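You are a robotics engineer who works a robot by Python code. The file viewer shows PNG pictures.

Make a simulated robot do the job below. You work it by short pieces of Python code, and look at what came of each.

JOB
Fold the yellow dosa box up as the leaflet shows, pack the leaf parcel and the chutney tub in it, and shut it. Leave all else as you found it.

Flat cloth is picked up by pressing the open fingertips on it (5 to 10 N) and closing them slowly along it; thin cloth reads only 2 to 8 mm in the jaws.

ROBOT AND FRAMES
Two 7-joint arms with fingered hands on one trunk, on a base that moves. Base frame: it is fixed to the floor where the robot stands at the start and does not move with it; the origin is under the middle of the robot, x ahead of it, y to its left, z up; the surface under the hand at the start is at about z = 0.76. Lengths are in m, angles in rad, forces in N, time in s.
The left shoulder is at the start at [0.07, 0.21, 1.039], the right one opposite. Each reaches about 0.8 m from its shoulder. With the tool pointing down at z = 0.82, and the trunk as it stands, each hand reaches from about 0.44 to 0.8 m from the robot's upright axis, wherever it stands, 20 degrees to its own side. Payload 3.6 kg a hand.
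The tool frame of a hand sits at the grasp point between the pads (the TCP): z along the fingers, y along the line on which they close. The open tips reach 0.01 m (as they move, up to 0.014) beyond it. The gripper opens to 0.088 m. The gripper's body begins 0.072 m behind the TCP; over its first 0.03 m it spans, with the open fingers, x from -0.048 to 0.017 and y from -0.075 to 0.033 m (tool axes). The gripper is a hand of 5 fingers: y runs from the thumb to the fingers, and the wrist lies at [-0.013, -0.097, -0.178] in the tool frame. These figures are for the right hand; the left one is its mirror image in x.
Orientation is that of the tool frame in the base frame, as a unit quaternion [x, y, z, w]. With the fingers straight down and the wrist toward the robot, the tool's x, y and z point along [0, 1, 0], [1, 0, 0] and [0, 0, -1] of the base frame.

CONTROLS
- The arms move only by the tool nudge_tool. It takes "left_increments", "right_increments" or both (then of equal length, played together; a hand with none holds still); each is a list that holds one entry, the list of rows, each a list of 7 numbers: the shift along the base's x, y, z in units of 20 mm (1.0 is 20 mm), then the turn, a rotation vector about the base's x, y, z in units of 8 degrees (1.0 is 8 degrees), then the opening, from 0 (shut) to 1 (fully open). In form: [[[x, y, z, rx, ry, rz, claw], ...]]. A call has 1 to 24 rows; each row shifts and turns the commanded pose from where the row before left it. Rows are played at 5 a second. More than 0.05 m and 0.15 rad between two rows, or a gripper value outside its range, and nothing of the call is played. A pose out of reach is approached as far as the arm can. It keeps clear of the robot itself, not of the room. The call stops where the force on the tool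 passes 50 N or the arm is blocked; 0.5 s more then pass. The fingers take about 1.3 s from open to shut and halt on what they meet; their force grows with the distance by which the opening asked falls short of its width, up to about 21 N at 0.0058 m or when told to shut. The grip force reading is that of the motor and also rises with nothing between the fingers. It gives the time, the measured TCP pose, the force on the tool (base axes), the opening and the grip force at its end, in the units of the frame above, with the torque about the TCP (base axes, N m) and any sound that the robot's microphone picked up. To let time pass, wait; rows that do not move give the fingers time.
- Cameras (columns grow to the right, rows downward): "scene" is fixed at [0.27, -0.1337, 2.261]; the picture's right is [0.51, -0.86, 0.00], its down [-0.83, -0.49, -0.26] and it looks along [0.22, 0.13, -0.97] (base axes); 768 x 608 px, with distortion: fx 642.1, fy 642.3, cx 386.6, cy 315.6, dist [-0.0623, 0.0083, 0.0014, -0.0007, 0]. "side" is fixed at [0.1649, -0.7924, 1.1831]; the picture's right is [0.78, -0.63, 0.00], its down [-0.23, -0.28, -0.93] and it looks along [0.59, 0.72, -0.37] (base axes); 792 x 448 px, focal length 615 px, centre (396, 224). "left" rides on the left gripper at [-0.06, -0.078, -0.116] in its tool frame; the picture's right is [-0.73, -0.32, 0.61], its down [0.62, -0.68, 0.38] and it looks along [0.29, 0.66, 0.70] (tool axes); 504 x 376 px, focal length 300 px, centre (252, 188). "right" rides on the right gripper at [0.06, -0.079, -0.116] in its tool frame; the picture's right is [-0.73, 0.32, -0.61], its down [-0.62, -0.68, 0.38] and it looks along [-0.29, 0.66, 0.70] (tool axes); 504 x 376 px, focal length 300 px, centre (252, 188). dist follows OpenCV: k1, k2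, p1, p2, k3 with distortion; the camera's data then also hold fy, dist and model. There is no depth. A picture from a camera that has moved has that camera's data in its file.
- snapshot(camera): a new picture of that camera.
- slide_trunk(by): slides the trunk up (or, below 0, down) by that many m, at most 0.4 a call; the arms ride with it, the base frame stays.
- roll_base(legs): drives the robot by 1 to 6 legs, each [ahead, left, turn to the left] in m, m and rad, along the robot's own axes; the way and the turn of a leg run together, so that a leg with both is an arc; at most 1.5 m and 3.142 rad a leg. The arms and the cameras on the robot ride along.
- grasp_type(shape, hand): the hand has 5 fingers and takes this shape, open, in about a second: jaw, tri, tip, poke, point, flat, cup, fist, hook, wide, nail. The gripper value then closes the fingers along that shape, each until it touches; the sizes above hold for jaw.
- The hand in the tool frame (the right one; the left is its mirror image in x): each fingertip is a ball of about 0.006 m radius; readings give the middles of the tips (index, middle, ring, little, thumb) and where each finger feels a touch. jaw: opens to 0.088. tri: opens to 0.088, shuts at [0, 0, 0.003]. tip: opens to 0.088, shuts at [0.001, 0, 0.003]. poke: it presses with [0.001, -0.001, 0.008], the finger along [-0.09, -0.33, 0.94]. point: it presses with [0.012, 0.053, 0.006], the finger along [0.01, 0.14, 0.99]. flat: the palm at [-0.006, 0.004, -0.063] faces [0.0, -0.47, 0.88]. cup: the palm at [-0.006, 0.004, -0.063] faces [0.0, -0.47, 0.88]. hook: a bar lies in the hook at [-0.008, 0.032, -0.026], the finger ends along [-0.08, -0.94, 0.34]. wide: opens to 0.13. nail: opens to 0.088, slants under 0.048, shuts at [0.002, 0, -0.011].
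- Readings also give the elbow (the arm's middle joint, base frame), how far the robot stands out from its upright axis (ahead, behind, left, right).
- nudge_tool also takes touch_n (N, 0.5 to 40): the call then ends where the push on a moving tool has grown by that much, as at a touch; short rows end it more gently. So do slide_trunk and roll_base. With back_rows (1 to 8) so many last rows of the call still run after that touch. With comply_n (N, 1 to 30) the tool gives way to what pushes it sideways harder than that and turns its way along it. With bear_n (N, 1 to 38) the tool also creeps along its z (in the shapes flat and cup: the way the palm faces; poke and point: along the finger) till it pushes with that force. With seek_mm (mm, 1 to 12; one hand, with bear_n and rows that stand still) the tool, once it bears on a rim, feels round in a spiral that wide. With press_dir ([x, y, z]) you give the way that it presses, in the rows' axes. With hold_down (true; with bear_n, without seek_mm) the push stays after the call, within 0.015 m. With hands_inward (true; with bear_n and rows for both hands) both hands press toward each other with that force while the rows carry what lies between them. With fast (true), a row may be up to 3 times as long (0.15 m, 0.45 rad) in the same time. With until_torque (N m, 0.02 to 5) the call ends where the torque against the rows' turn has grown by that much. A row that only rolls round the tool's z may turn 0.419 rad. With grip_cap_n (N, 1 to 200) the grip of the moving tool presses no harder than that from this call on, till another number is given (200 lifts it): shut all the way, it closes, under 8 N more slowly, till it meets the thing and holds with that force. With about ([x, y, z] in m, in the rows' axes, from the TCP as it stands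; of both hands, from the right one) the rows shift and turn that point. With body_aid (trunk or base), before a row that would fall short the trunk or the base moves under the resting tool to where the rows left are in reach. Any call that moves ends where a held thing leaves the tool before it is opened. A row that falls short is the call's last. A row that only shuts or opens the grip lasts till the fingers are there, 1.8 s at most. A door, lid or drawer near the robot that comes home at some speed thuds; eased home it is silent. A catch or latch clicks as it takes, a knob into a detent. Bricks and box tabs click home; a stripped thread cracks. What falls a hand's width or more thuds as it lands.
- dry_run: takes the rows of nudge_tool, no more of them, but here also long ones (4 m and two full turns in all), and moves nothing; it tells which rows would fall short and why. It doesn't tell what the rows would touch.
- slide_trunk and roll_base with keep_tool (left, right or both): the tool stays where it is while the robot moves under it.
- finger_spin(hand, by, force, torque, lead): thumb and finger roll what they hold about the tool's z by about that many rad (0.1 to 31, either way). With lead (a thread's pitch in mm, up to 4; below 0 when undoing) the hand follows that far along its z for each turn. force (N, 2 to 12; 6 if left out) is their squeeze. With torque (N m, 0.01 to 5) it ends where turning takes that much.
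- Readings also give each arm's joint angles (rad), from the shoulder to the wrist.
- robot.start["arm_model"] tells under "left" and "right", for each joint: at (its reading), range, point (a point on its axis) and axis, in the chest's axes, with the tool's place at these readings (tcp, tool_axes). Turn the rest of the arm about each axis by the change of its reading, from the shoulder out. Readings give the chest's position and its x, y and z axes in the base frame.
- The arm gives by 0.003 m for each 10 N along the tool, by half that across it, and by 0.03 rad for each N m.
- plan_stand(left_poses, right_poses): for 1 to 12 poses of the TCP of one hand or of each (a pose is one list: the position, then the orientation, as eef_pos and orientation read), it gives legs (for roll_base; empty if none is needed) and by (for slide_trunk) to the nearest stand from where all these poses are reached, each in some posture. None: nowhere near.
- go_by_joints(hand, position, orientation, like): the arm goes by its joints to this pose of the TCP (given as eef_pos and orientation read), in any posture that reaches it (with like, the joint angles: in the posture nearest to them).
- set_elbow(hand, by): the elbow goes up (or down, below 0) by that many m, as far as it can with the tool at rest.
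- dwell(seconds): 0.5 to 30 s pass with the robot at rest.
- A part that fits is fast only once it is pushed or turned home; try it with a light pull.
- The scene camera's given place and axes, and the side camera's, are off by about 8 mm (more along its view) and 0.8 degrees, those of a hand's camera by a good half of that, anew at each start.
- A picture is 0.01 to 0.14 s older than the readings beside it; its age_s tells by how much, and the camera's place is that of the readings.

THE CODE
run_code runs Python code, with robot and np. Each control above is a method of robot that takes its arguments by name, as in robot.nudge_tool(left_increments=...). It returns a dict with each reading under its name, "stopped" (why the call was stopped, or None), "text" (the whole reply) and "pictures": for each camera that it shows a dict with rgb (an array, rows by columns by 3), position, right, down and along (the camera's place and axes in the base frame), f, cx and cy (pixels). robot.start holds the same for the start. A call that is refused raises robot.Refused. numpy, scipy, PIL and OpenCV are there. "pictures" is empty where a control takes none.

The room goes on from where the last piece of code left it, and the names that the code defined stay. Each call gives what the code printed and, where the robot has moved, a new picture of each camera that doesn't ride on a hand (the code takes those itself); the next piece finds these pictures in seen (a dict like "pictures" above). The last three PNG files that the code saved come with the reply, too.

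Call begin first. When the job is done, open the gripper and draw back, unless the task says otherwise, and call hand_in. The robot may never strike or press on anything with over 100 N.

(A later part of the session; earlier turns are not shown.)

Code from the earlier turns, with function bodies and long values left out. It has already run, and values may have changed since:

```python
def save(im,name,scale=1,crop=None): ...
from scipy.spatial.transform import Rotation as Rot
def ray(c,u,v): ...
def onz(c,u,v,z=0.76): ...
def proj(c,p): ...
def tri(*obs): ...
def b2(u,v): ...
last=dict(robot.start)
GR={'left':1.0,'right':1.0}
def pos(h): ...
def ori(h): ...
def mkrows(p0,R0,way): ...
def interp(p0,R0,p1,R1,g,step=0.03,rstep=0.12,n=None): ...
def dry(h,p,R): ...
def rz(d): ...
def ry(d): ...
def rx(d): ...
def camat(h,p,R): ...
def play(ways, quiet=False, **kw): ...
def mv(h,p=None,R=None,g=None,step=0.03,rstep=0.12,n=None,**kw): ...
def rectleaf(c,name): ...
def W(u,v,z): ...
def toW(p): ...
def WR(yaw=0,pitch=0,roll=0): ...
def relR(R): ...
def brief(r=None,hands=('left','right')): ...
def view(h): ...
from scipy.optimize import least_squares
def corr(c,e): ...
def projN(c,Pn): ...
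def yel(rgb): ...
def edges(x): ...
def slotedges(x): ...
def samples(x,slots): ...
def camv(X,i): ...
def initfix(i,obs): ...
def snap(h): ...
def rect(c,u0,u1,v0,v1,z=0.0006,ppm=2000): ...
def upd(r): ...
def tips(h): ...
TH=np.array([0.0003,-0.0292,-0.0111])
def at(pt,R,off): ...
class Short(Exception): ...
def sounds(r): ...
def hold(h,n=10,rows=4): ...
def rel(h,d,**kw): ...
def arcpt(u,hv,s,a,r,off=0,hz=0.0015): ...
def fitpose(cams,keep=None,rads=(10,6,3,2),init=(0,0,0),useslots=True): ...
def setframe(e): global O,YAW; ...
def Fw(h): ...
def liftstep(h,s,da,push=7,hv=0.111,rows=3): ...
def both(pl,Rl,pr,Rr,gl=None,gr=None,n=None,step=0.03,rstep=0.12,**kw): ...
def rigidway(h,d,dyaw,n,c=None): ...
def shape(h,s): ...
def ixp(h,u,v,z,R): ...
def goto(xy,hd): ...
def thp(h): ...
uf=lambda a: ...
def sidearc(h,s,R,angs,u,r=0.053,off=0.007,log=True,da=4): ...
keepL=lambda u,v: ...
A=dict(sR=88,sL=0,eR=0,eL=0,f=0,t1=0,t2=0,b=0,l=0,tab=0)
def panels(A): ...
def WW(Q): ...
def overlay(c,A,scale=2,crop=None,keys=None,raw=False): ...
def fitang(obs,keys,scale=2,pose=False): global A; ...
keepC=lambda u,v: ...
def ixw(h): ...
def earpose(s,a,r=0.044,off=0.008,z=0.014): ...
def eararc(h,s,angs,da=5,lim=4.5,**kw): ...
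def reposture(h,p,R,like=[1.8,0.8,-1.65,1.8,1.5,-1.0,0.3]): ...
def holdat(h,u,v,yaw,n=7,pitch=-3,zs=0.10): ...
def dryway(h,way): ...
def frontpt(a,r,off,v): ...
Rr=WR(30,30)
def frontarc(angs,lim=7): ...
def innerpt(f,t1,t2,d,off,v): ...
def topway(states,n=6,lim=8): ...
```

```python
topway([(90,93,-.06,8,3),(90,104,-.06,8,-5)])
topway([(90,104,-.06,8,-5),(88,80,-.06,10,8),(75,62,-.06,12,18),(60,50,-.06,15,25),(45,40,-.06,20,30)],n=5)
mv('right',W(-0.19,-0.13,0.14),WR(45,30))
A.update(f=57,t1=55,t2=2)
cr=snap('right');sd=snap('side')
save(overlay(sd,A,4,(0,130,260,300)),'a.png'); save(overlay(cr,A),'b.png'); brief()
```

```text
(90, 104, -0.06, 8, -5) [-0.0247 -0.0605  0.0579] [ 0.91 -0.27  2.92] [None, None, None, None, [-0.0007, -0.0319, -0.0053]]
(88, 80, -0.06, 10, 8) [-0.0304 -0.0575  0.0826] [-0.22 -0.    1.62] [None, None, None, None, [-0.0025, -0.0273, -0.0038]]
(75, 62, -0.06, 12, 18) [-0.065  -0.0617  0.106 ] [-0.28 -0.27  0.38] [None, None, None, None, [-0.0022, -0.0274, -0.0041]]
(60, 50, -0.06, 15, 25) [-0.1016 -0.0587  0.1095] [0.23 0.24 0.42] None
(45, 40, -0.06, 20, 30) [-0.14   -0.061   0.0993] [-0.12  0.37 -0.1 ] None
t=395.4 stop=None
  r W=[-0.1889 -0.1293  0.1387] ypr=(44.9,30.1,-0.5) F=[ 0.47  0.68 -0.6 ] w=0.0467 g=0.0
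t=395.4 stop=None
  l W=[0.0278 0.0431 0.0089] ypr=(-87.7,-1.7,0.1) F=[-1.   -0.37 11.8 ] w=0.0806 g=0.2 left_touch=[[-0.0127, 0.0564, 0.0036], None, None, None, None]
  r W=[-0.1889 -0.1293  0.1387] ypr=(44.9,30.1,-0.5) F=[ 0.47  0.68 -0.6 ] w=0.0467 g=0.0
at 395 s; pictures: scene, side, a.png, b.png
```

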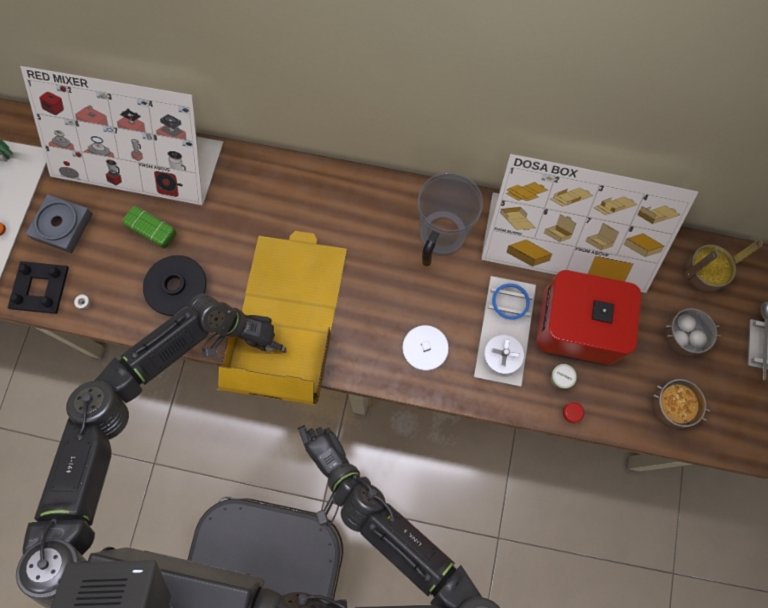

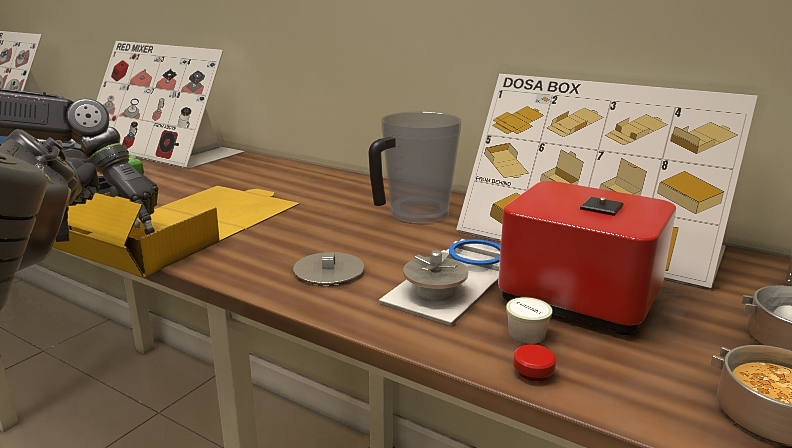

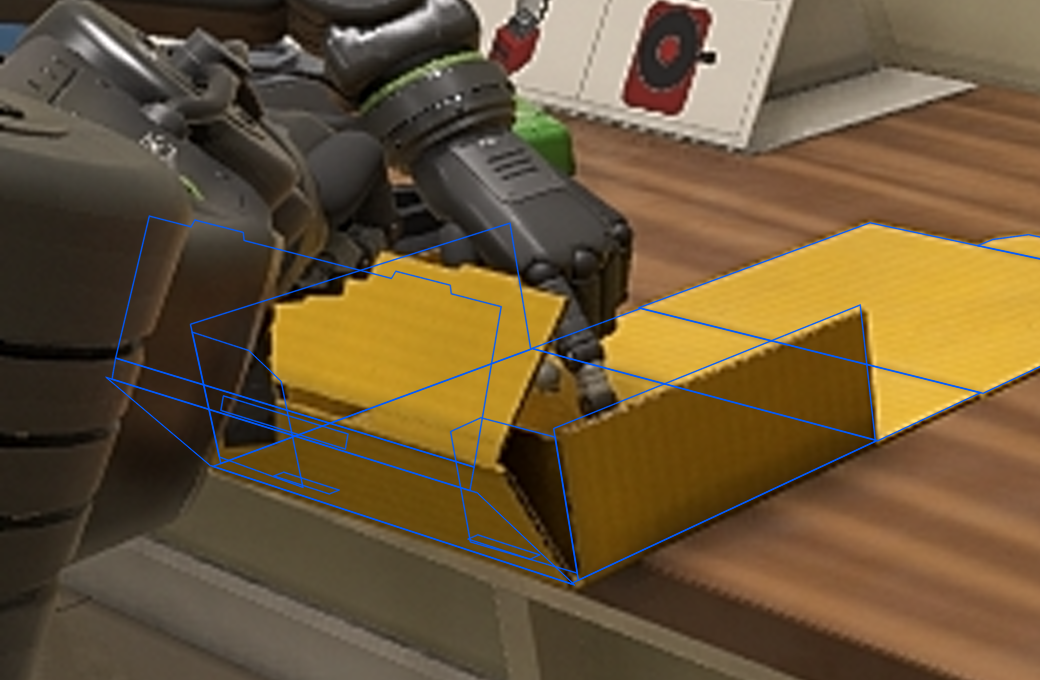

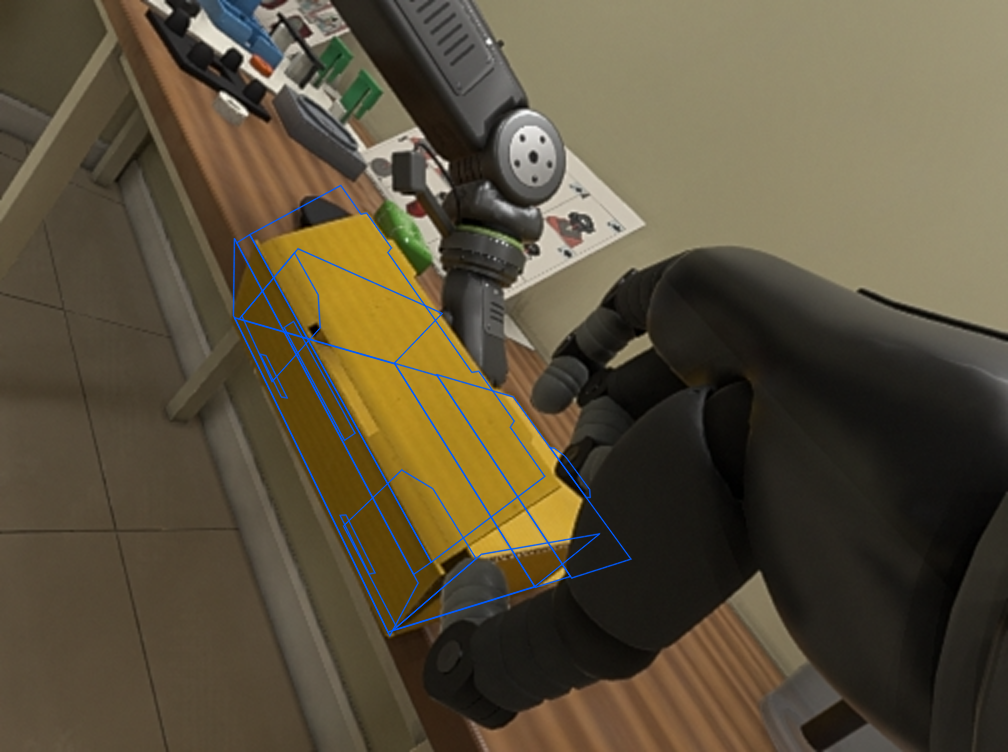

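```python
fitang([(sd,'t2',11,0,0)][:0]+[(sd,'t2',10,566,298+520),(sd,'f',2,500,468+520),(cr,'t2',1,366*2,214*2),(cr,'t2',10,561*2,487*2)],['f','t1'],scale=4)
shape('right','jaw'); r=mv('right',g=1.0,n=3); print(r['right_fingertips'])
def split(psi):
    t1=min(90,psi-min(15,max(0,(psi-60)*0.5))); return t1,psi-t1
def pinchpose(f,psi,gap=0,tgap=0,v=-0.0,hT=0.031,d=0.038,pmax=66,pmin=-6):
    t1,t2=split(psi)
    T=toW(frontpt(f,hT,0.0075+tgap,v)); Fp=toW(innerpt(f,t1,t2,d,0.0075+gap,v))
    dv=Fp-T; L=np.linalg.norm(dv); pit=np.clip(np.degrees(np.arctan2(dv[2],dv[0])),pmin,pmax); R=WR(0,pit)
    g=float(np.clip((L-0.0125)/0.088,0,1))
    return at(WW(T),R,[0,-(g*0.088+0.0125)/2,0.002]),R,g,pit
seq=[(70,62,0.035,0.04),(70,62,0.035,0.003),(80,62,0.03,0),(90,62,0.015,0),(90,65,0,0),(90,80,0,0),(90,100,0,0),(90,120,0,0),(90,140,0,0),(90,160,0,0),(90,180,0,0)]
for s in seq:
    p,R,g,pit=pinchpose(*s); print(s,toW(p),round(pit),round(g,2))
p0,R0,_,_=pinchpose(*seq[0])
dryway('right',[(W(-0.19,-0.03,0.12),WR(10,50),1)]+[pinchpose(*s)[:3] for s in seq])
```

```text
{'f': np.float64(67.8), 't1': np.float64(62.7)} [ 0.6  0.5 -0.4  0.2  0.4 -0.5 -0.2 -0.4]
right jaw [[0.0041, 0.0499, 0.002], [-0.0089, 0.0445, 0.0047], [-0.024, 0.042, 0.0025], [-0.0359, 0.0406, -0.0124], [0.0011, -0.0494, 0.0016]]
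t=397.0 stop=None
  r W=[-0.1884 -0.1298  0.1393] ypr=(44.8,30.0,-0.4) Fm=[-0.19 -0.03 -0.34] w=0.0830 g=0.2
[[0.0045, 0.0495, 0.0017], [-0.0086, 0.0497, 0.0039], [-0.0228, 0.0511, 0.0], [-0.0347, 0.0447, -0.0149], [0.0001, -0.0497, 0.001]]
(70, 62, 0.035, 0.04) [-0.1171 -0.      0.0601] 66 1.0
(70, 62, 0.035, 0.003) [-0.0834 -0.      0.0705] 66 0.94
(80, 62, 0.03, 0) [-0.0766 -0.      0.0722] 66 0.89
(90, 62, 0.015, 0) [-0.0707 -0.      0.0686] 62 0.79
(90, 65, 0, 0) [-0.0663 -0.      0.0614] 51 0.7
(90, 80, 0, 0) [-0.0635 -0.      0.0567] 42 0.66
(90, 100, 0, 0) [-0.0616 -0.      0.0493] 30 0.58
(90, 120, 0, 0) [-0.0622 -0.      0.0424] 19 0.49
(90, 140, 0, 0) [-0.0651 -0.      0.0366] 8 0.39
(90, 160, 0, 0) [-0.0697 -0.      0.0322] -4 0.27
(90, 180, 0, 0) [-0.0754 -0.      0.0322] -6 0.14
  dry: right hand would fall short: row 1, 11, 12 (row 1: joint 4 at its end (1 is at the shoulder); short by 0.089 m and 0.611 rad; another posture of the arm reaches the last pose; with body_aid the robot looks for a place from which the rows are in reach)
at 397 s; pictures: scene, side
```

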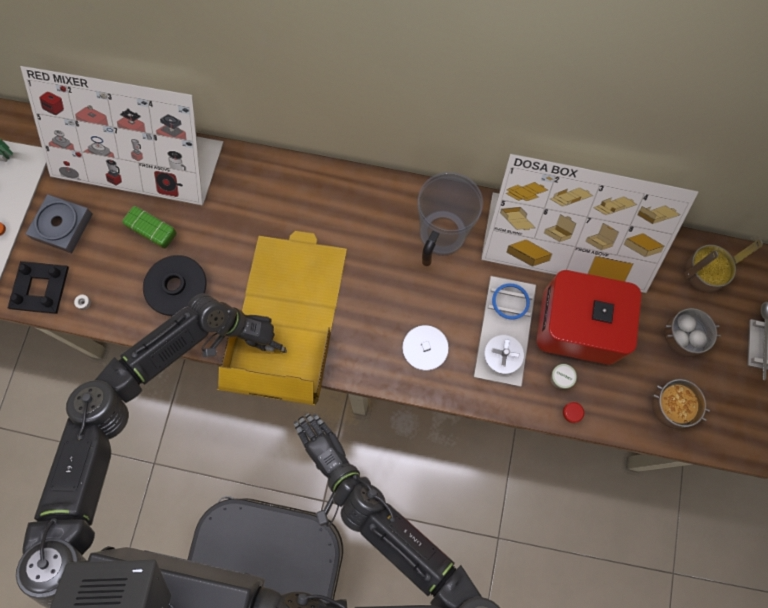

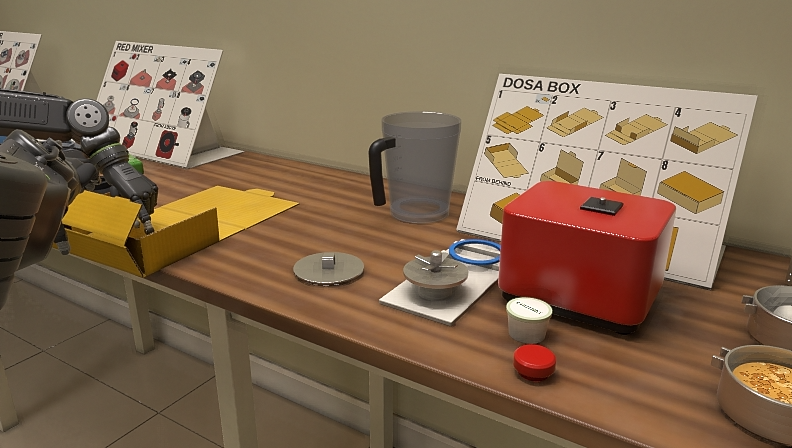

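```python
AM=robot.start['arm_model']
def fk(h,q,chest=None):
    m=AM[h]; Rm=np.eye(3); t=np.zeros(3); ptsj=[]
    for i in range(7):
        P_=np.array(m['point'][i]); ax=np.array(m['axis'][i]); ptsj.append(Rm@P_+t)
        Ri=Rot.from_rotvec(ax/np.linalg.norm(ax)*(q[i]-m['at'][i])).as_matrix()
        t=t+Rm@(P_-Ri@P_); Rm=Rm@Ri
    C=np.array(last['chest axes']).T; c=np.array(last['chest position'])+(0 if chest is None else chest)
    return C@(Rm@np.array(m['tcp'])+t)+c, Rot.from_matrix(C@Rm@np.array(m['tool_axes']).T), [C@x+c for x in ptsj]
print(fk('right',last['right_joint angles'])[0]-pos('right'),last['right_joint angles'])
def ik(h,p,R,q0,chest=None,wm=0.02):
    rg=np.array(AM[h]['range']); mid=rg.mean(1); half=(rg[:,1]-rg[:,0])/2
    def f(q):
        a,b,_=fk(h,q,chest); return np.r_[(a-p)*10,(b*R.inv()).as_rotvec()*2,wm*((q-mid)/half)**4,0.004*(q-q0)]
    s=least_squares(f,np.clip(q0,rg[:,0]+1e-3,rg[:,1]-1e-3),bounds=(rg[:,0],rg[:,1]))
    return s.x,np.linalg.norm(s.fun[:6]),np.minimum(s.x-rg[:,0],rg[:,1]-s.x).min()
for vv in (0,-0.03):
  q=np.array([1.5,0.6,-1.6,2.1,1.0,-1.0,0.8]);print(vv)
  for s in seq[::-1]:
    p,R,g,pit=pinchpose(*s,v=vv); q,er,mg=ik('right',p,R,q); print(s,q.round(2),round(er,3),round(mg,2),toW(fk('right',q)[2][3]).round(2))
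```

```text
[-0.0017  0.0005  0.0012] [0.398, 1.401, -0.871, 2.482, 0.405, -0.335, 0.75]
0
(90, 180, 0, 0) [ 1.57  0.31 -2.04  1.77  0.87 -1.12  1.71] 0.0 0.29 [-0.22 -0.27  0.35]
(90, 160, 0, 0) [ 1.57  0.3  -2.05  1.77  0.83 -1.11  1.74] 0.0 0.3 [-0.21 -0.27  0.35]
(90, 140, 0, 0) [ 1.57  0.29 -2.12  1.86  0.56 -1.21  1.95] 0.0 0.21 [-0.21 -0.26  0.35]
(90, 120, 0, 0) [ 1.57  0.26 -2.19  1.91  0.33 -1.34  2.12] 0.001 0.07 [-0.21 -0.25  0.34]
(90, 100, 0, 0) [ 1.78 -0.07 -2.57  1.93  0.34 -1.41  2.62] 0.006 0.0 [-0.21 -0.16  0.4 ]
(90, 80, 0, 0) [ 1.77 -0.02 -2.57  1.92  0.22 -1.41  2.6 ] 0.37 0.0 [-0.21 -0.18  0.4 ]
(90, 65, 0, 0) [ 1.74  0.05 -2.57  1.91  0.05 -1.41  2.57] 0.618 0.0 [-0.21 -0.2   0.39]
(90, 62, 0.015, 0) [ 0.18  0.28 -0.99  1.79 -1.41 -0.97  1.58] 0.0 0.45 [-0.44 -0.25  0.07]
(80, 62, 0.03, 0) [ 0.07  0.21 -0.88  1.77 -1.61 -0.86  1.66] 0.0 0.56 [-0.47 -0.23  0.06]
(70, 62, 0.035, 0.003) [ 0.04  0.2  -0.86  1.78 -1.64 -0.84  1.66] 0.0 0.57 [-0.48 -0.23  0.06]
(70, 62, 0.035, 0.04) [-0.06  0.22 -0.88  1.83 -1.73 -0.86  1.7 ] 0.0 0.55 [-0.51 -0.23  0.06]
-0.03
(90, 180, 0, 0) [ 1.55  0.41 -2.02  1.82  0.83 -1.12  1.67] 0.0 0.3 [-0.22 -0.3   0.35]
(90, 160, 0, 0) [ 1.56  0.4  -2.03  1.82  0.79 -1.11  1.69] 0.0 0.3 [-0.22 -0.3   0.35]
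(90, 140, 0, 0) [ 1.54  0.41 -2.08  1.91  0.5  -1.21  1.89] 0.0 0.21 [-0.23 -0.3   0.34]
(90, 120, 0, 0) [ 1.46  0.42 -2.08  1.96  0.23 -1.35  1.98] 0.001 0.07 [-0.23 -0.3   0.32]
(90, 100, 0, 0) [ 1.77  0.06 -2.57  1.98  0.24 -1.41  2.57] 0.024 0.0 [-0.21 -0.2   0.4 ]
(90, 80, 0, 0) [ 1.74  0.13 -2.57  1.97  0.06 -1.41  2.55] 0.371 0.0 [-0.21 -0.22  0.39]
(90, 65, 0, 0) [ 0.19  0.36 -0.93  1.92 -1.04 -0.97  1.34] 0.0 0.44 [-0.44 -0.27  0.08]
(90, 62, 0.015, 0) [ 0.05  0.28 -0.82  1.84 -1.47 -0.81  1.58] 0.0 0.6 [-0.48 -0.25  0.06]
(80, 62, 0.03, 0) [ 0.03  0.27 -0.81  1.83 -1.61 -0.81  1.68] 0.0 0.61 [-0.49 -0.25  0.06]
(70, 62, 0.035, 0.003) [ 0.    0.27 -0.81  1.84 -1.63 -0.8   1.69] 0.0 0.61 [-0.49 -0.25  0.06]
(70, 62, 0.035, 0.04) [-0.09  0.29 -0.83  1.88 -1.72 -0.83  1.73] 0.0 0.58 [-0.52 -0.25  0.06]
at 397 s; pictures: none, as the robot has not moved
```

```python
p0,R0,_,_=pinchpose(68,64,0.035,0.04,v=-0.005)
w=interp(pos('right'),ori('right'),p0,R0,1.0,n=12); dryway('right',w)
r=play({'right':w}); print(last['right_joint angles'],toW(last['right_elbow']))
def pway(states,n,**kw):
    way=[]
    for s0,s1 in zip(states[:-1],states[1:]):
        for t in np.linspace(0,1,n+1)[1:]: way.append(pinchpose(*(np.array(s0)*(1-t)+np.array(s1)*t),v=-0.005,**kw)[:3])
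    return way
seq=[(68,64,0.035,0.04),(68,64,0.035,0.003),(80,64,0.03,0),(90,64,0.015,0),(90,67,0,0),(90,80,0,0),(90,100,0,0),(90,120,0,0),(90,140,0,0),(90,160,0,0),(90,180,0,0)]
dryway('right',pway(seq,2))
save(overlay(snap('right'),A),'b.png')
```

```text
dry: every row is in reach
t=400.7 stop=None
  r W=[-0.1193 -0.0062  0.0578] ypr=(0.1,66.0,-0.1) F=[ 0.58 -0.44 -1.3 ] w=0.0830 g=0.0
[-0.129, 0.18, -0.789, 1.836, -1.815, -0.773, 1.738] [-0.5318 -0.2218  0.0566]
  dry: right hand would fall short: row 17, 18 (row 17: the arm would meet the robot's body; short by 0.003 m and 0.087 rad; another posture of the arm reaches the last pose; with body_aid the robot looks for a place from which the rows are in reach)
at 401 s; pictures: scene, side, b.png
```

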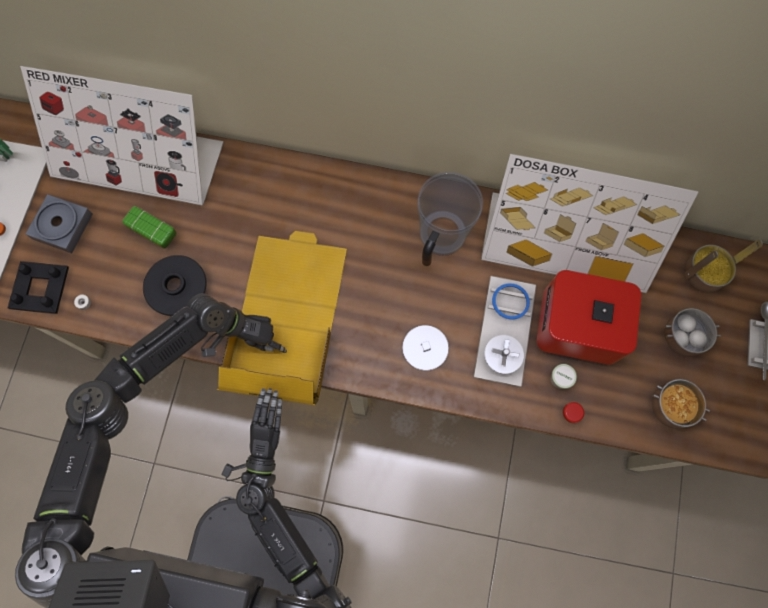

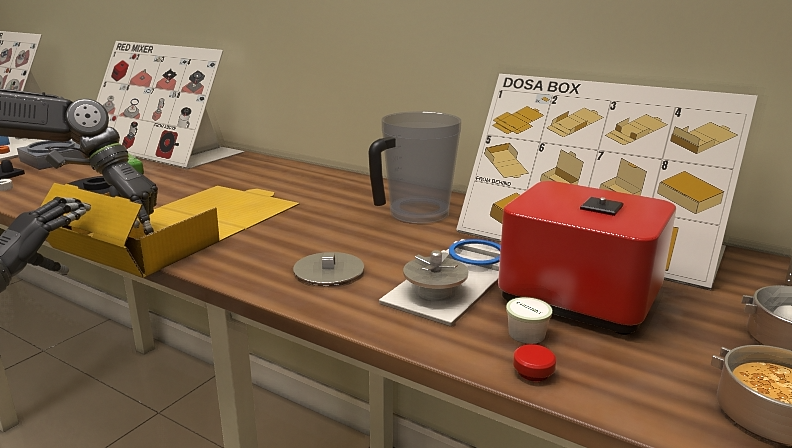

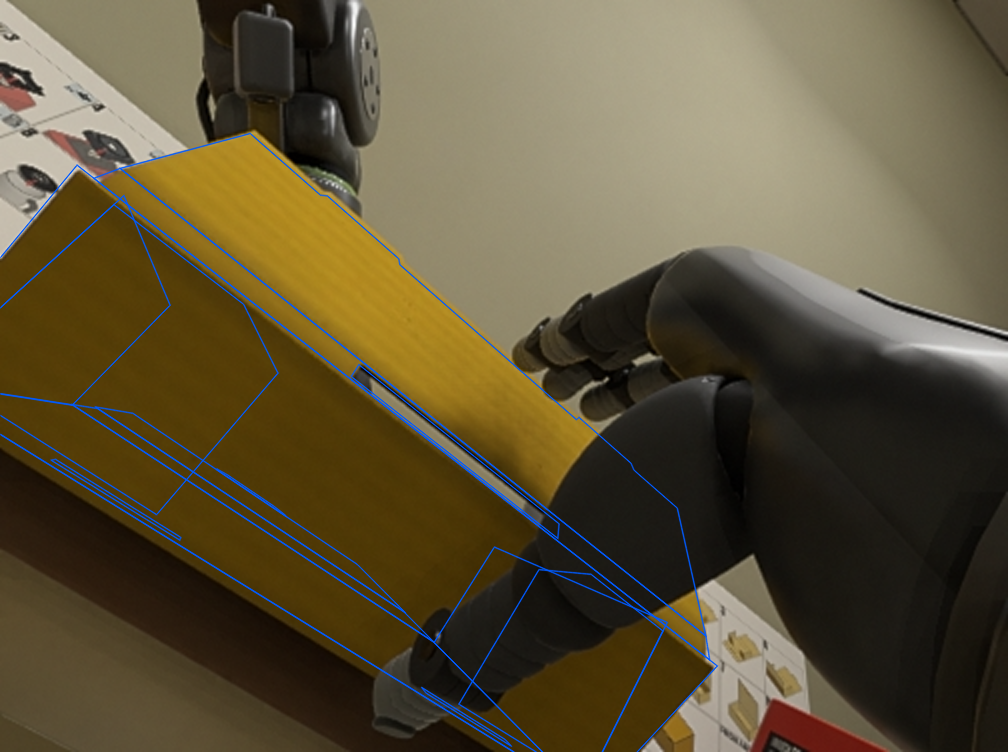

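```python
def quant(way,h):
    g0=GR[h];out=[]
    for p,R,g in way:
        if abs(g-g0)>=0.036: g0=g
        out.append((p,R,g0))
    return out
def pinchrun(states,n=4,lim=12,**kw):
    for s0,s1 in zip(states[:-1],states[1:]):
        way=quant(pway([s0,s1],n,**kw),'right')
        assert np.linalg.norm(way[0][0]-pos('right'))<0.02
        rr=play({'right':way+[way[-1]]*3},quiet=True); F=Fw('right'); t=tips('right')
        print(s1,'T',t[4],'M',t[1],F.round(1),'w %.4f g %.1f'%(last['right_grip_width'],last['right_grip_force']),[x is not None for x in last.get('right_touch',[])],'L',Fw('left').round(1))
        if rr['stopped'] or np.linalg.norm(F)>lim: raise Short()
pinchrun(seq[:8])
A.update(f=90,t1=90,t2=30)
print(last['right_joint angles'],toW(last['right_elbow']))
save(overlay(snap('side'),A,4,(0,130,260,300)),'a.png'); save(overlay(snap('right'),A),'b.png'); save(overlay(snap('left'),A),'c.png'); brief()
```

```text
(68, 64, 0.035, 0.003) T [-0.1023 -0.0041  0.0253] M [-0.0616 -0.0137  0.1131] [-0.3 -0.2 -0.1] w 0.0813 g 0.0 [] L [ 0.5 -0.4 11.2]
(80, 64, 0.03, 0) T [-0.0933 -0.0052  0.0278] M [-0.0529 -0.014   0.112 ] [-2.   0.1 -1.3] w 0.0810 g 0.1 [False, False, False, False, True] L [ 0.4 -0.4 12.3]
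Traceback (most recent call last):
  File "code53", line 15, in <module>
    pinchrun(seq[:8])
    ~~~~~~~~^^^^^^^^^
  File "code53", line 14, in pinchrun
    if rr['stopped'] or np.linalg.norm(F)>lim: raise Short()
                                               ^^^^^^^^^^^^^
Short
at 404 s; pictures: scene, side
```

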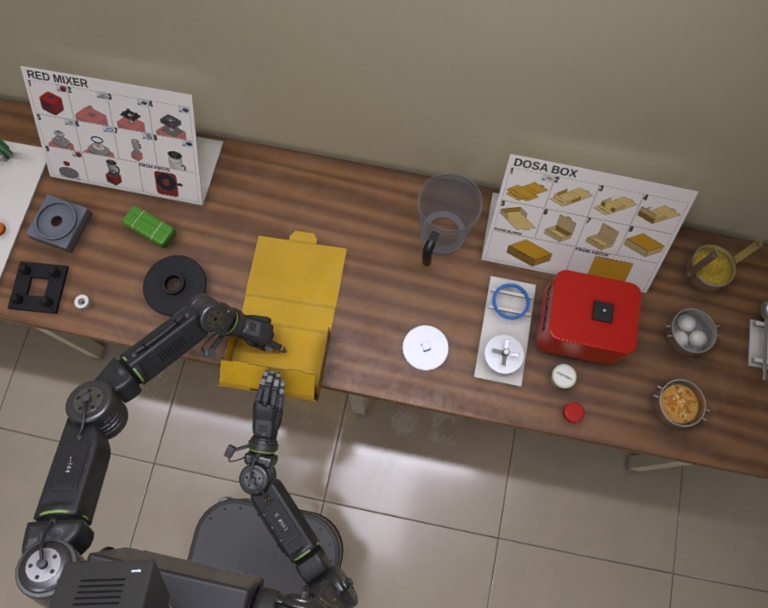

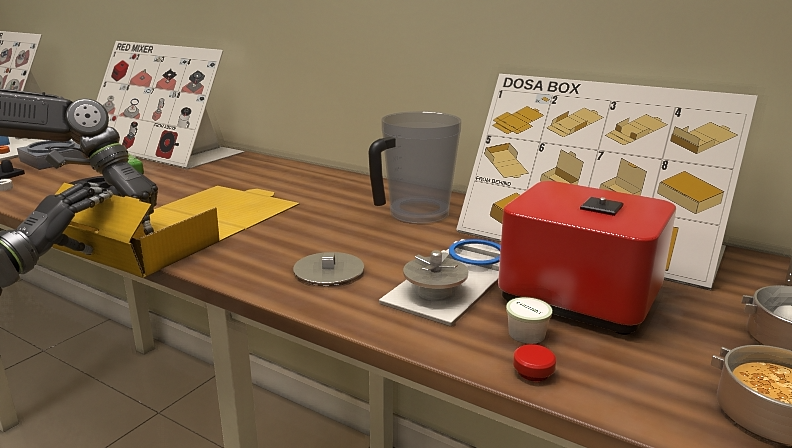

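```python
print(last['text'])
```

```text
time_s: 404.0
left_eef_pos: [0.4534, 0.2865, 0.7679]
left_orientation: [0.979, 0.203, -0.001, -0.015]
left_force: [-0.2, 0.1, 12.2]
left_mean force: [0.49, -0.19, 12.26]
left_still pressing with: 11
left_torque: [-0.69, -0.14, 0.05]
left_grip_width: 0.0001
left_grip_force: 0.0
left_shape: point
left_fingertips: [[-0.0109, 0.0532, 0.0], [0.0075, -0.0063, -0.0481], [0.0214, -0.0081, -0.0529], [0.0306, -0.0082, -0.0557], [-0.0143, 0.0258, -0.0231]]
left_touch: [[-0.0131, 0.0557, 0.0038], -, -, -, -]
left_joint angles: [1.197, 0.286, -1.424, 0.873, 1.824, -1.026, -1.107]
left_elbow: [0.1462, 0.423, 1.0169]
right_eef_pos: [0.3743, 0.2038, 0.8315]
right_orientation: [0.475, 0.692, 0.447, 0.309]
right_force: [-1.2, -0.3, -0.7]
right_mean force: [-1.87, -0.62, -1.32]
right_torque: [-0.01, 0.06, -0.01]
right_grip_width: 0.081
right_grip_force: 0.1
right_shape: jaw
right_fingertips: [[0.0055, 0.0425, 0.0042], [-0.0092, 0.046, 0.0036], [-0.0225, 0.0452, 0.0], [-0.035, 0.0435, -0.0133], [-0.0002, -0.0474, 0.0012]]
right_touch: [-, -, -, -, [0.0002, -0.044, 0.0075]]
right_joint angles: [-0.003, 0.164, -0.782, 1.785, -1.684, -0.756, 1.669]
right_elbow: [0.0593, -0.1405, 0.8175]
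right joints allow a turn about the tool's z of: [0.698, -4.189]
trunk travel left (down, up): [-0.659, 0.281]
robot x, y, heading: [-0.0998, 0.0556, 0.324]
stands out: [0.655, 0.267, 0.34, 0.305]
chest position: [-0.1024, 0.0561, 1.1222]
chest axes: [[0.9481, 0.318, -0.0008], [-0.3181, 0.9481, -0.0004], [0.0006, 0.0006, 1.0]]
stopped in row 6 (right hand): the held thing left the tool; the commanded pose is now the measured one
at 404 s; pictures: none, as the robot has not moved
```

```python
def pinchrun(states,n=4,lim=12,**kw):
    for s0,s1 in zip(states[:-1],states[1:]):
        way=quant(pway([s0,s1],n,**kw),'right')
        assert np.linalg.norm(way[0][0]-pos('right'))<0.02
        rr=play({'right':way+[way[-1]]*3},quiet=True)
        for k in range(3):
            if rr['stopped'] and 'held thing' in rr['stopped']:
                print('   (resume)'); w=interp(pos('right'),ori('right'),*way[-1],step=0.004,rstep=0.05); rr=play({'right':w+[w[-1]]*3},quiet=True)
        F=Fw('right'); t=tips('right')
        print(s1,'T',t[4],'M',t[1],F.round(1),'w %.4f g %.1f'%(last['right_grip_width'],last['right_grip_force']),[int(x is not None) for x in last.get('right_touch',[])],'L',Fw('left').round(1),rr['stopped'])
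        if rr['stopped'] or np.linalg.norm(F)>lim: raise Short()
pinchrun(seq[2:8])
A.update(f=90,t1=90,t2=30)
print(last['right_joint angles'],toW(last['right_elbow']))
save(overlay(snap('side'),A,4,(0,130,260,300)),'a.png'); save(overlay(snap('right'),A),'b.png'); save(overlay(snap('left'),A),'c.png'); brief()
```

```text
(90, 64, 0.015, 0) T [-0.0894 -0.0059  0.0289] M [-0.0483 -0.0156  0.1031] [-2.5 -0.1 -0.3] w 0.0784 g 4.6 [0, 0, 0, 0, 1] L [ 1.  -0.3 10.9] None
(90, 67, 0, 0) T [-0.0876 -0.0053  0.0319] M [-0.0359 -0.0134  0.0913] [-1.7 -0.1  0.1] w 0.0728 g 5.3 [1, 0, 0, 0, 1] L [ 0.9 -0.  11.3] None
(90, 80, 0, 0) T [-0.0875 -0.0051  0.03  ] M [-0.0354 -0.0147  0.0768] [-1.7  0.   1.7] w 0.0604 g 5.1 [1, 1, 0, 0, 1] L [ 1.1 -0.9 11.1] None
(90, 100, 0, 0) T [-0.0872 -0.0041  0.0322] M [-0.0343 -0.0135  0.0638] [-2.8 -1.3  1.5] w 0.0498 g 1.2 [1, 1, 1, 0, 1] L [ 1.  -0.2 11.2] None
(90, 120, 0, 0) T [-0.0865 -0.0049  0.0315] M [-0.0321 -0.0133  0.0509] [-3.1 -0.1  4.5] w 0.0446 g 5.2 [1, 1, 1, 0, 1] L [ 1.7 -0.4 10.5] None
[0.295, 0.126, -0.749, 1.92, -0.349, -1.316, 0.735] [-0.4041 -0.2109  0.0767]
t=413.6 stop=None
  l W=[0.0288 0.0441 0.0078] ypr=(-87.6,-1.7,0.2) Fm=[ 1.66 -0.36 10.51] w=0.0000 g=0.1 left_touch=[[-0.0131, 0.0561, 0.005], None, None, None, None]
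  r W=[-0.0606 -0.0045  0.0439] ypr=(0.2,18.8,-0.3) Fm=[-3.14 -0.12  4.46] w=0.0446 g=5.2 right_touch=[[0.0049, 0.0263, 0.0068], [-0.0085, 0.0252, 0.0063], [-0.0254, 0.0228, 0.0054], None, [-0.0003, -0.0246, 0.0045]]
at 414 s; pictures: scene, side, a.png, b.png, c.png
```

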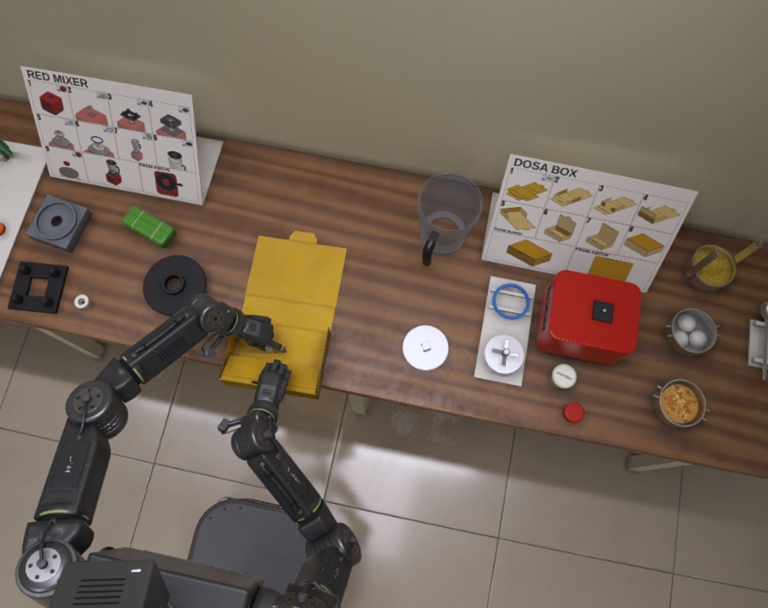

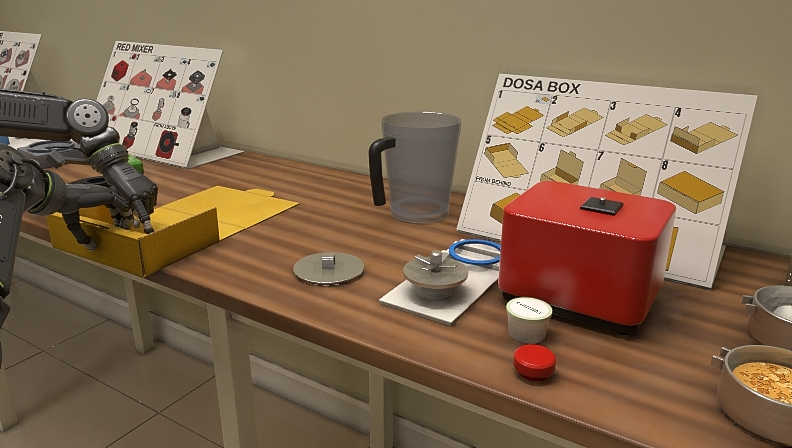

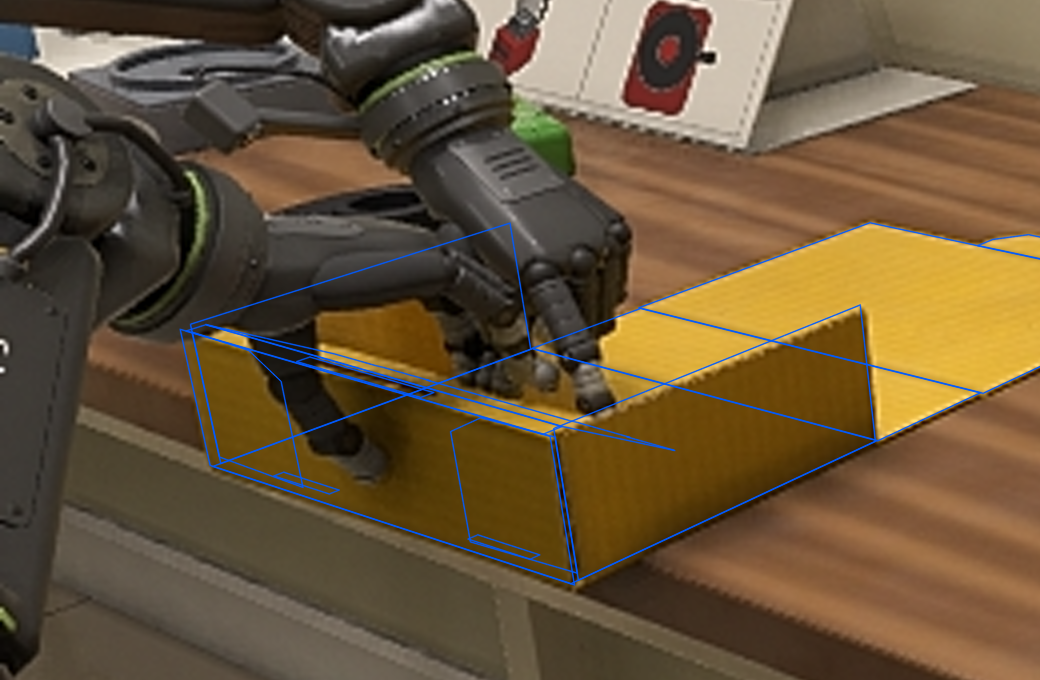

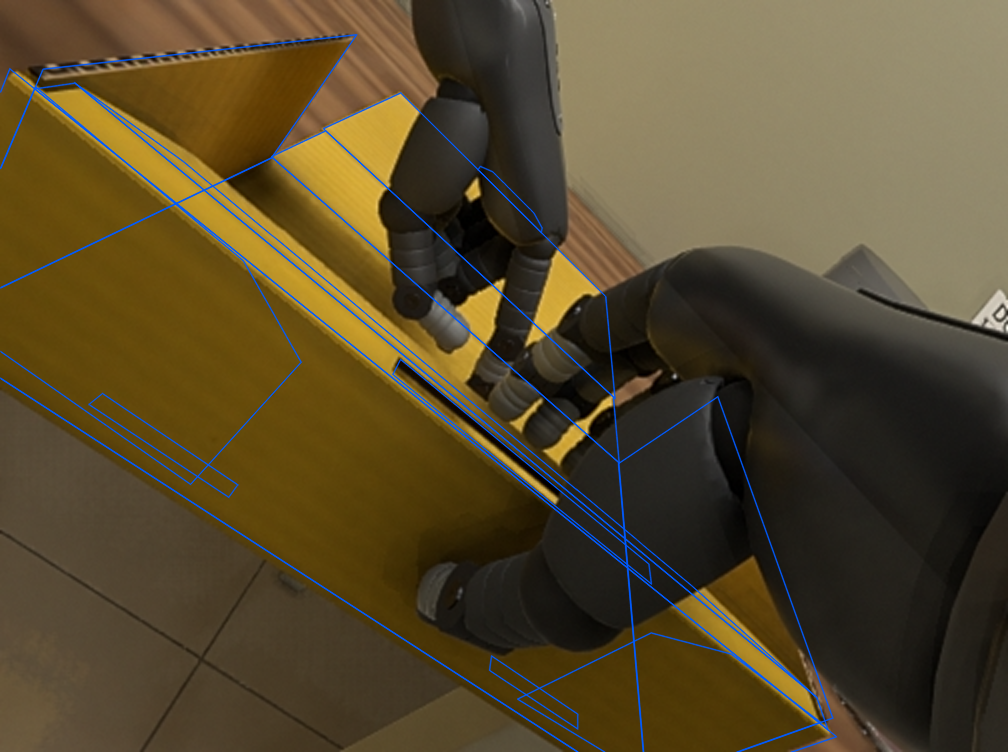

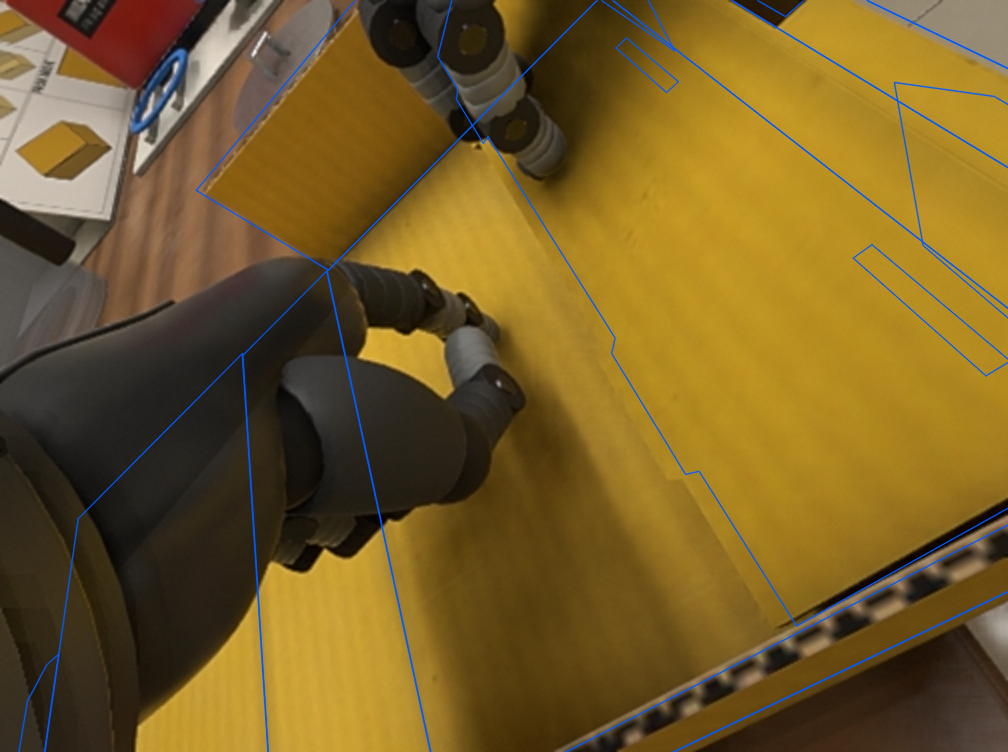

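```python
r=upd(robot.set_elbow(hand='right',by=0.10)); print(last['right_joint angles'],toW(last['right_elbow']),r['stopped']); brief()
dryway('right',pway(seq[7:],3))
```

```text
[0.579, 0.342, -1.084, 1.92, -0.183, -1.412, 1.1] [-0.3418 -0.2709  0.1231] None
t=414.7 stop=None
  l W=[0.0288 0.0439 0.0077] ypr=(-87.6,-1.7,0.1) F=[ 1.49 -1.43 10.2 ] w=0.0806 g=0.1 left_touch=[[-0.0131, 0.0571, 0.004], None, None, None, None]
  r W=[-0.0603 -0.0046  0.0437] ypr=(0.1,18.8,-0.4) F=[-2.78  0.85  2.6 ] w=0.0438 g=2.9 right_touch=[[0.0054, 0.0246, 0.0073], [-0.0091, 0.027, 0.0087], [-0.0224, 0.0224, 0.0044], None, [0.0008, -0.0242, 0.0039]]
  dry: right hand would fall short: row 4, 5, 6 (row 4: the arm would meet the robot's body; short by 0.002 m and 0.052 rad; another posture of the arm reaches the last pose; with body_aid the robot looks for a place from which the rows are in reach)
at 415 s; pictures: scene, side
```

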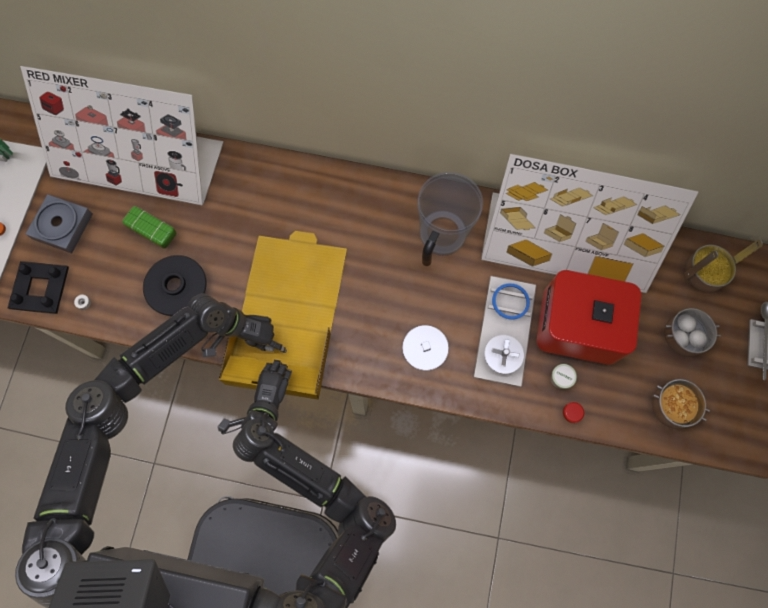

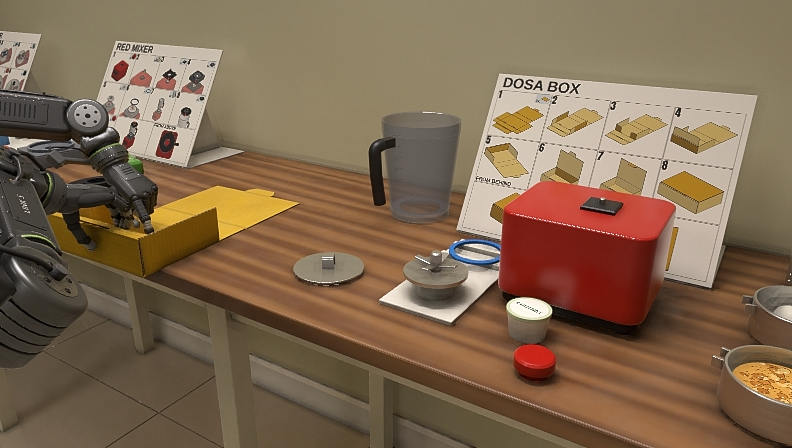

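```python
for pm in (2,5,8):
    print(pm); dryway('right',pway(seq[7:],3,pmin=pm))
```

```text
2
  dry: right hand would fall short: row 4 (row 4: the arm would meet the robot's body; short by 0.002 m and 0.052 rad; another posture of the arm reaches the last pose; with body_aid the robot looks for a place from which the rows are in reach)
5
  dry: every row is in reach
8
  dry: every row is in reach
at 415 s; pictures: scene, side
```

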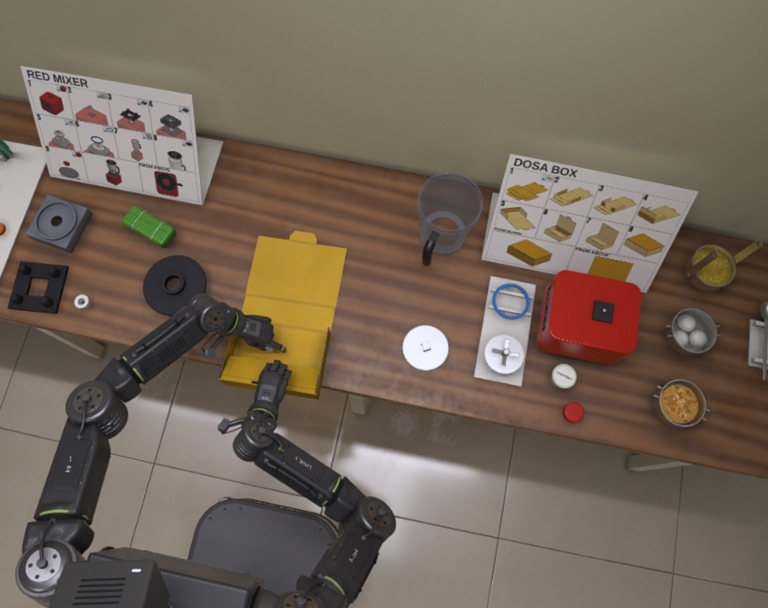

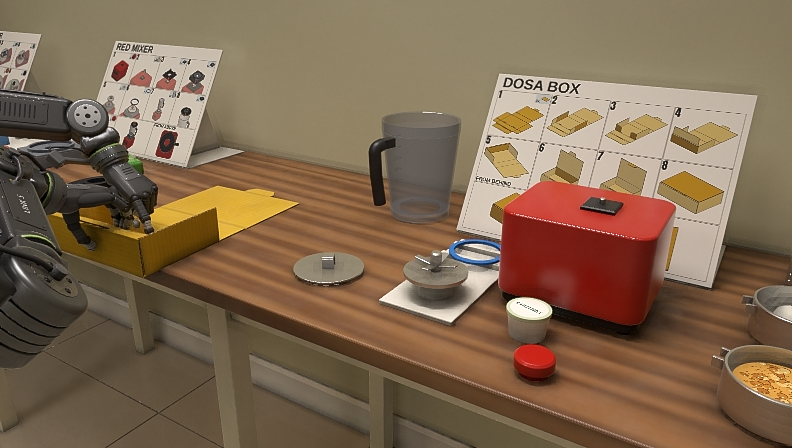

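```python
pinchrun([(90,120,0,0),(90,135,0,0)],pmin=8,hT=0.030)
pinchrun([(90,135,0,0),(90,150,0,0)],pmin=7,hT=0.028)
pinchrun([(90,150,0,0),(90,165,0,0)],pmin=7,hT=0.026)
A.update(f=90,t1=90,t2=72)
save(overlay(snap('right'),A,raw=True),'b.png'); save(overlay(snap('left'),A),'c.png'); brief()
```

```text
(90, 135, 0, 0) T [-0.0874 -0.0054  0.0304] M [-0.0383 -0.0138  0.0397] [0.4 0.3 3.8] w 0.0376 g 1.3 [1, 1, 1, 0, 1] L [ 1.3 -0.3 11.2] None
(90, 150, 0, 0) T [-0.0877 -0.0075  0.028 ] M [-0.0453 -0.0152  0.0324] [1.  0.9 4. ] w 0.0308 g 1.3 [1, 1, 1, 0, 1] L [ 0.7  0.1 11. ] None
(90, 165, 0, 0) T [-0.0863 -0.0039  0.0264] M [-0.052  -0.0132  0.0302] [ 0.8 -1.7  2.7] w 0.0241 g 4.2 [1, 1, 1, 0, 1] L [ 0.7 -0.7 11.3] None
t=420.5 stop=None
  l W=[0.0288 0.0435 0.008 ] ypr=(-87.6,-1.7,0.1) Fm=[ 0.66 -0.71 11.3 ] w=0.0807 g=0.0 left_touch=[[-0.0131, 0.0562, 0.0047], None, None, None, None]
  r W=[-0.0711 -0.0043  0.0303] ypr=(-0.4,7.1,-0.4) Fm=[ 0.84 -1.74  2.7 ] w=0.0241 g=4.2 right_touch=[[0.0047, 0.0134, 0.0045], [-0.0088, 0.0133, 0.0036], [-0.0227, 0.0131, 0.0001], None, [0.0001, -0.012, 0.0029]]
at 420 s; pictures: scene, side, b.png, c.png
```

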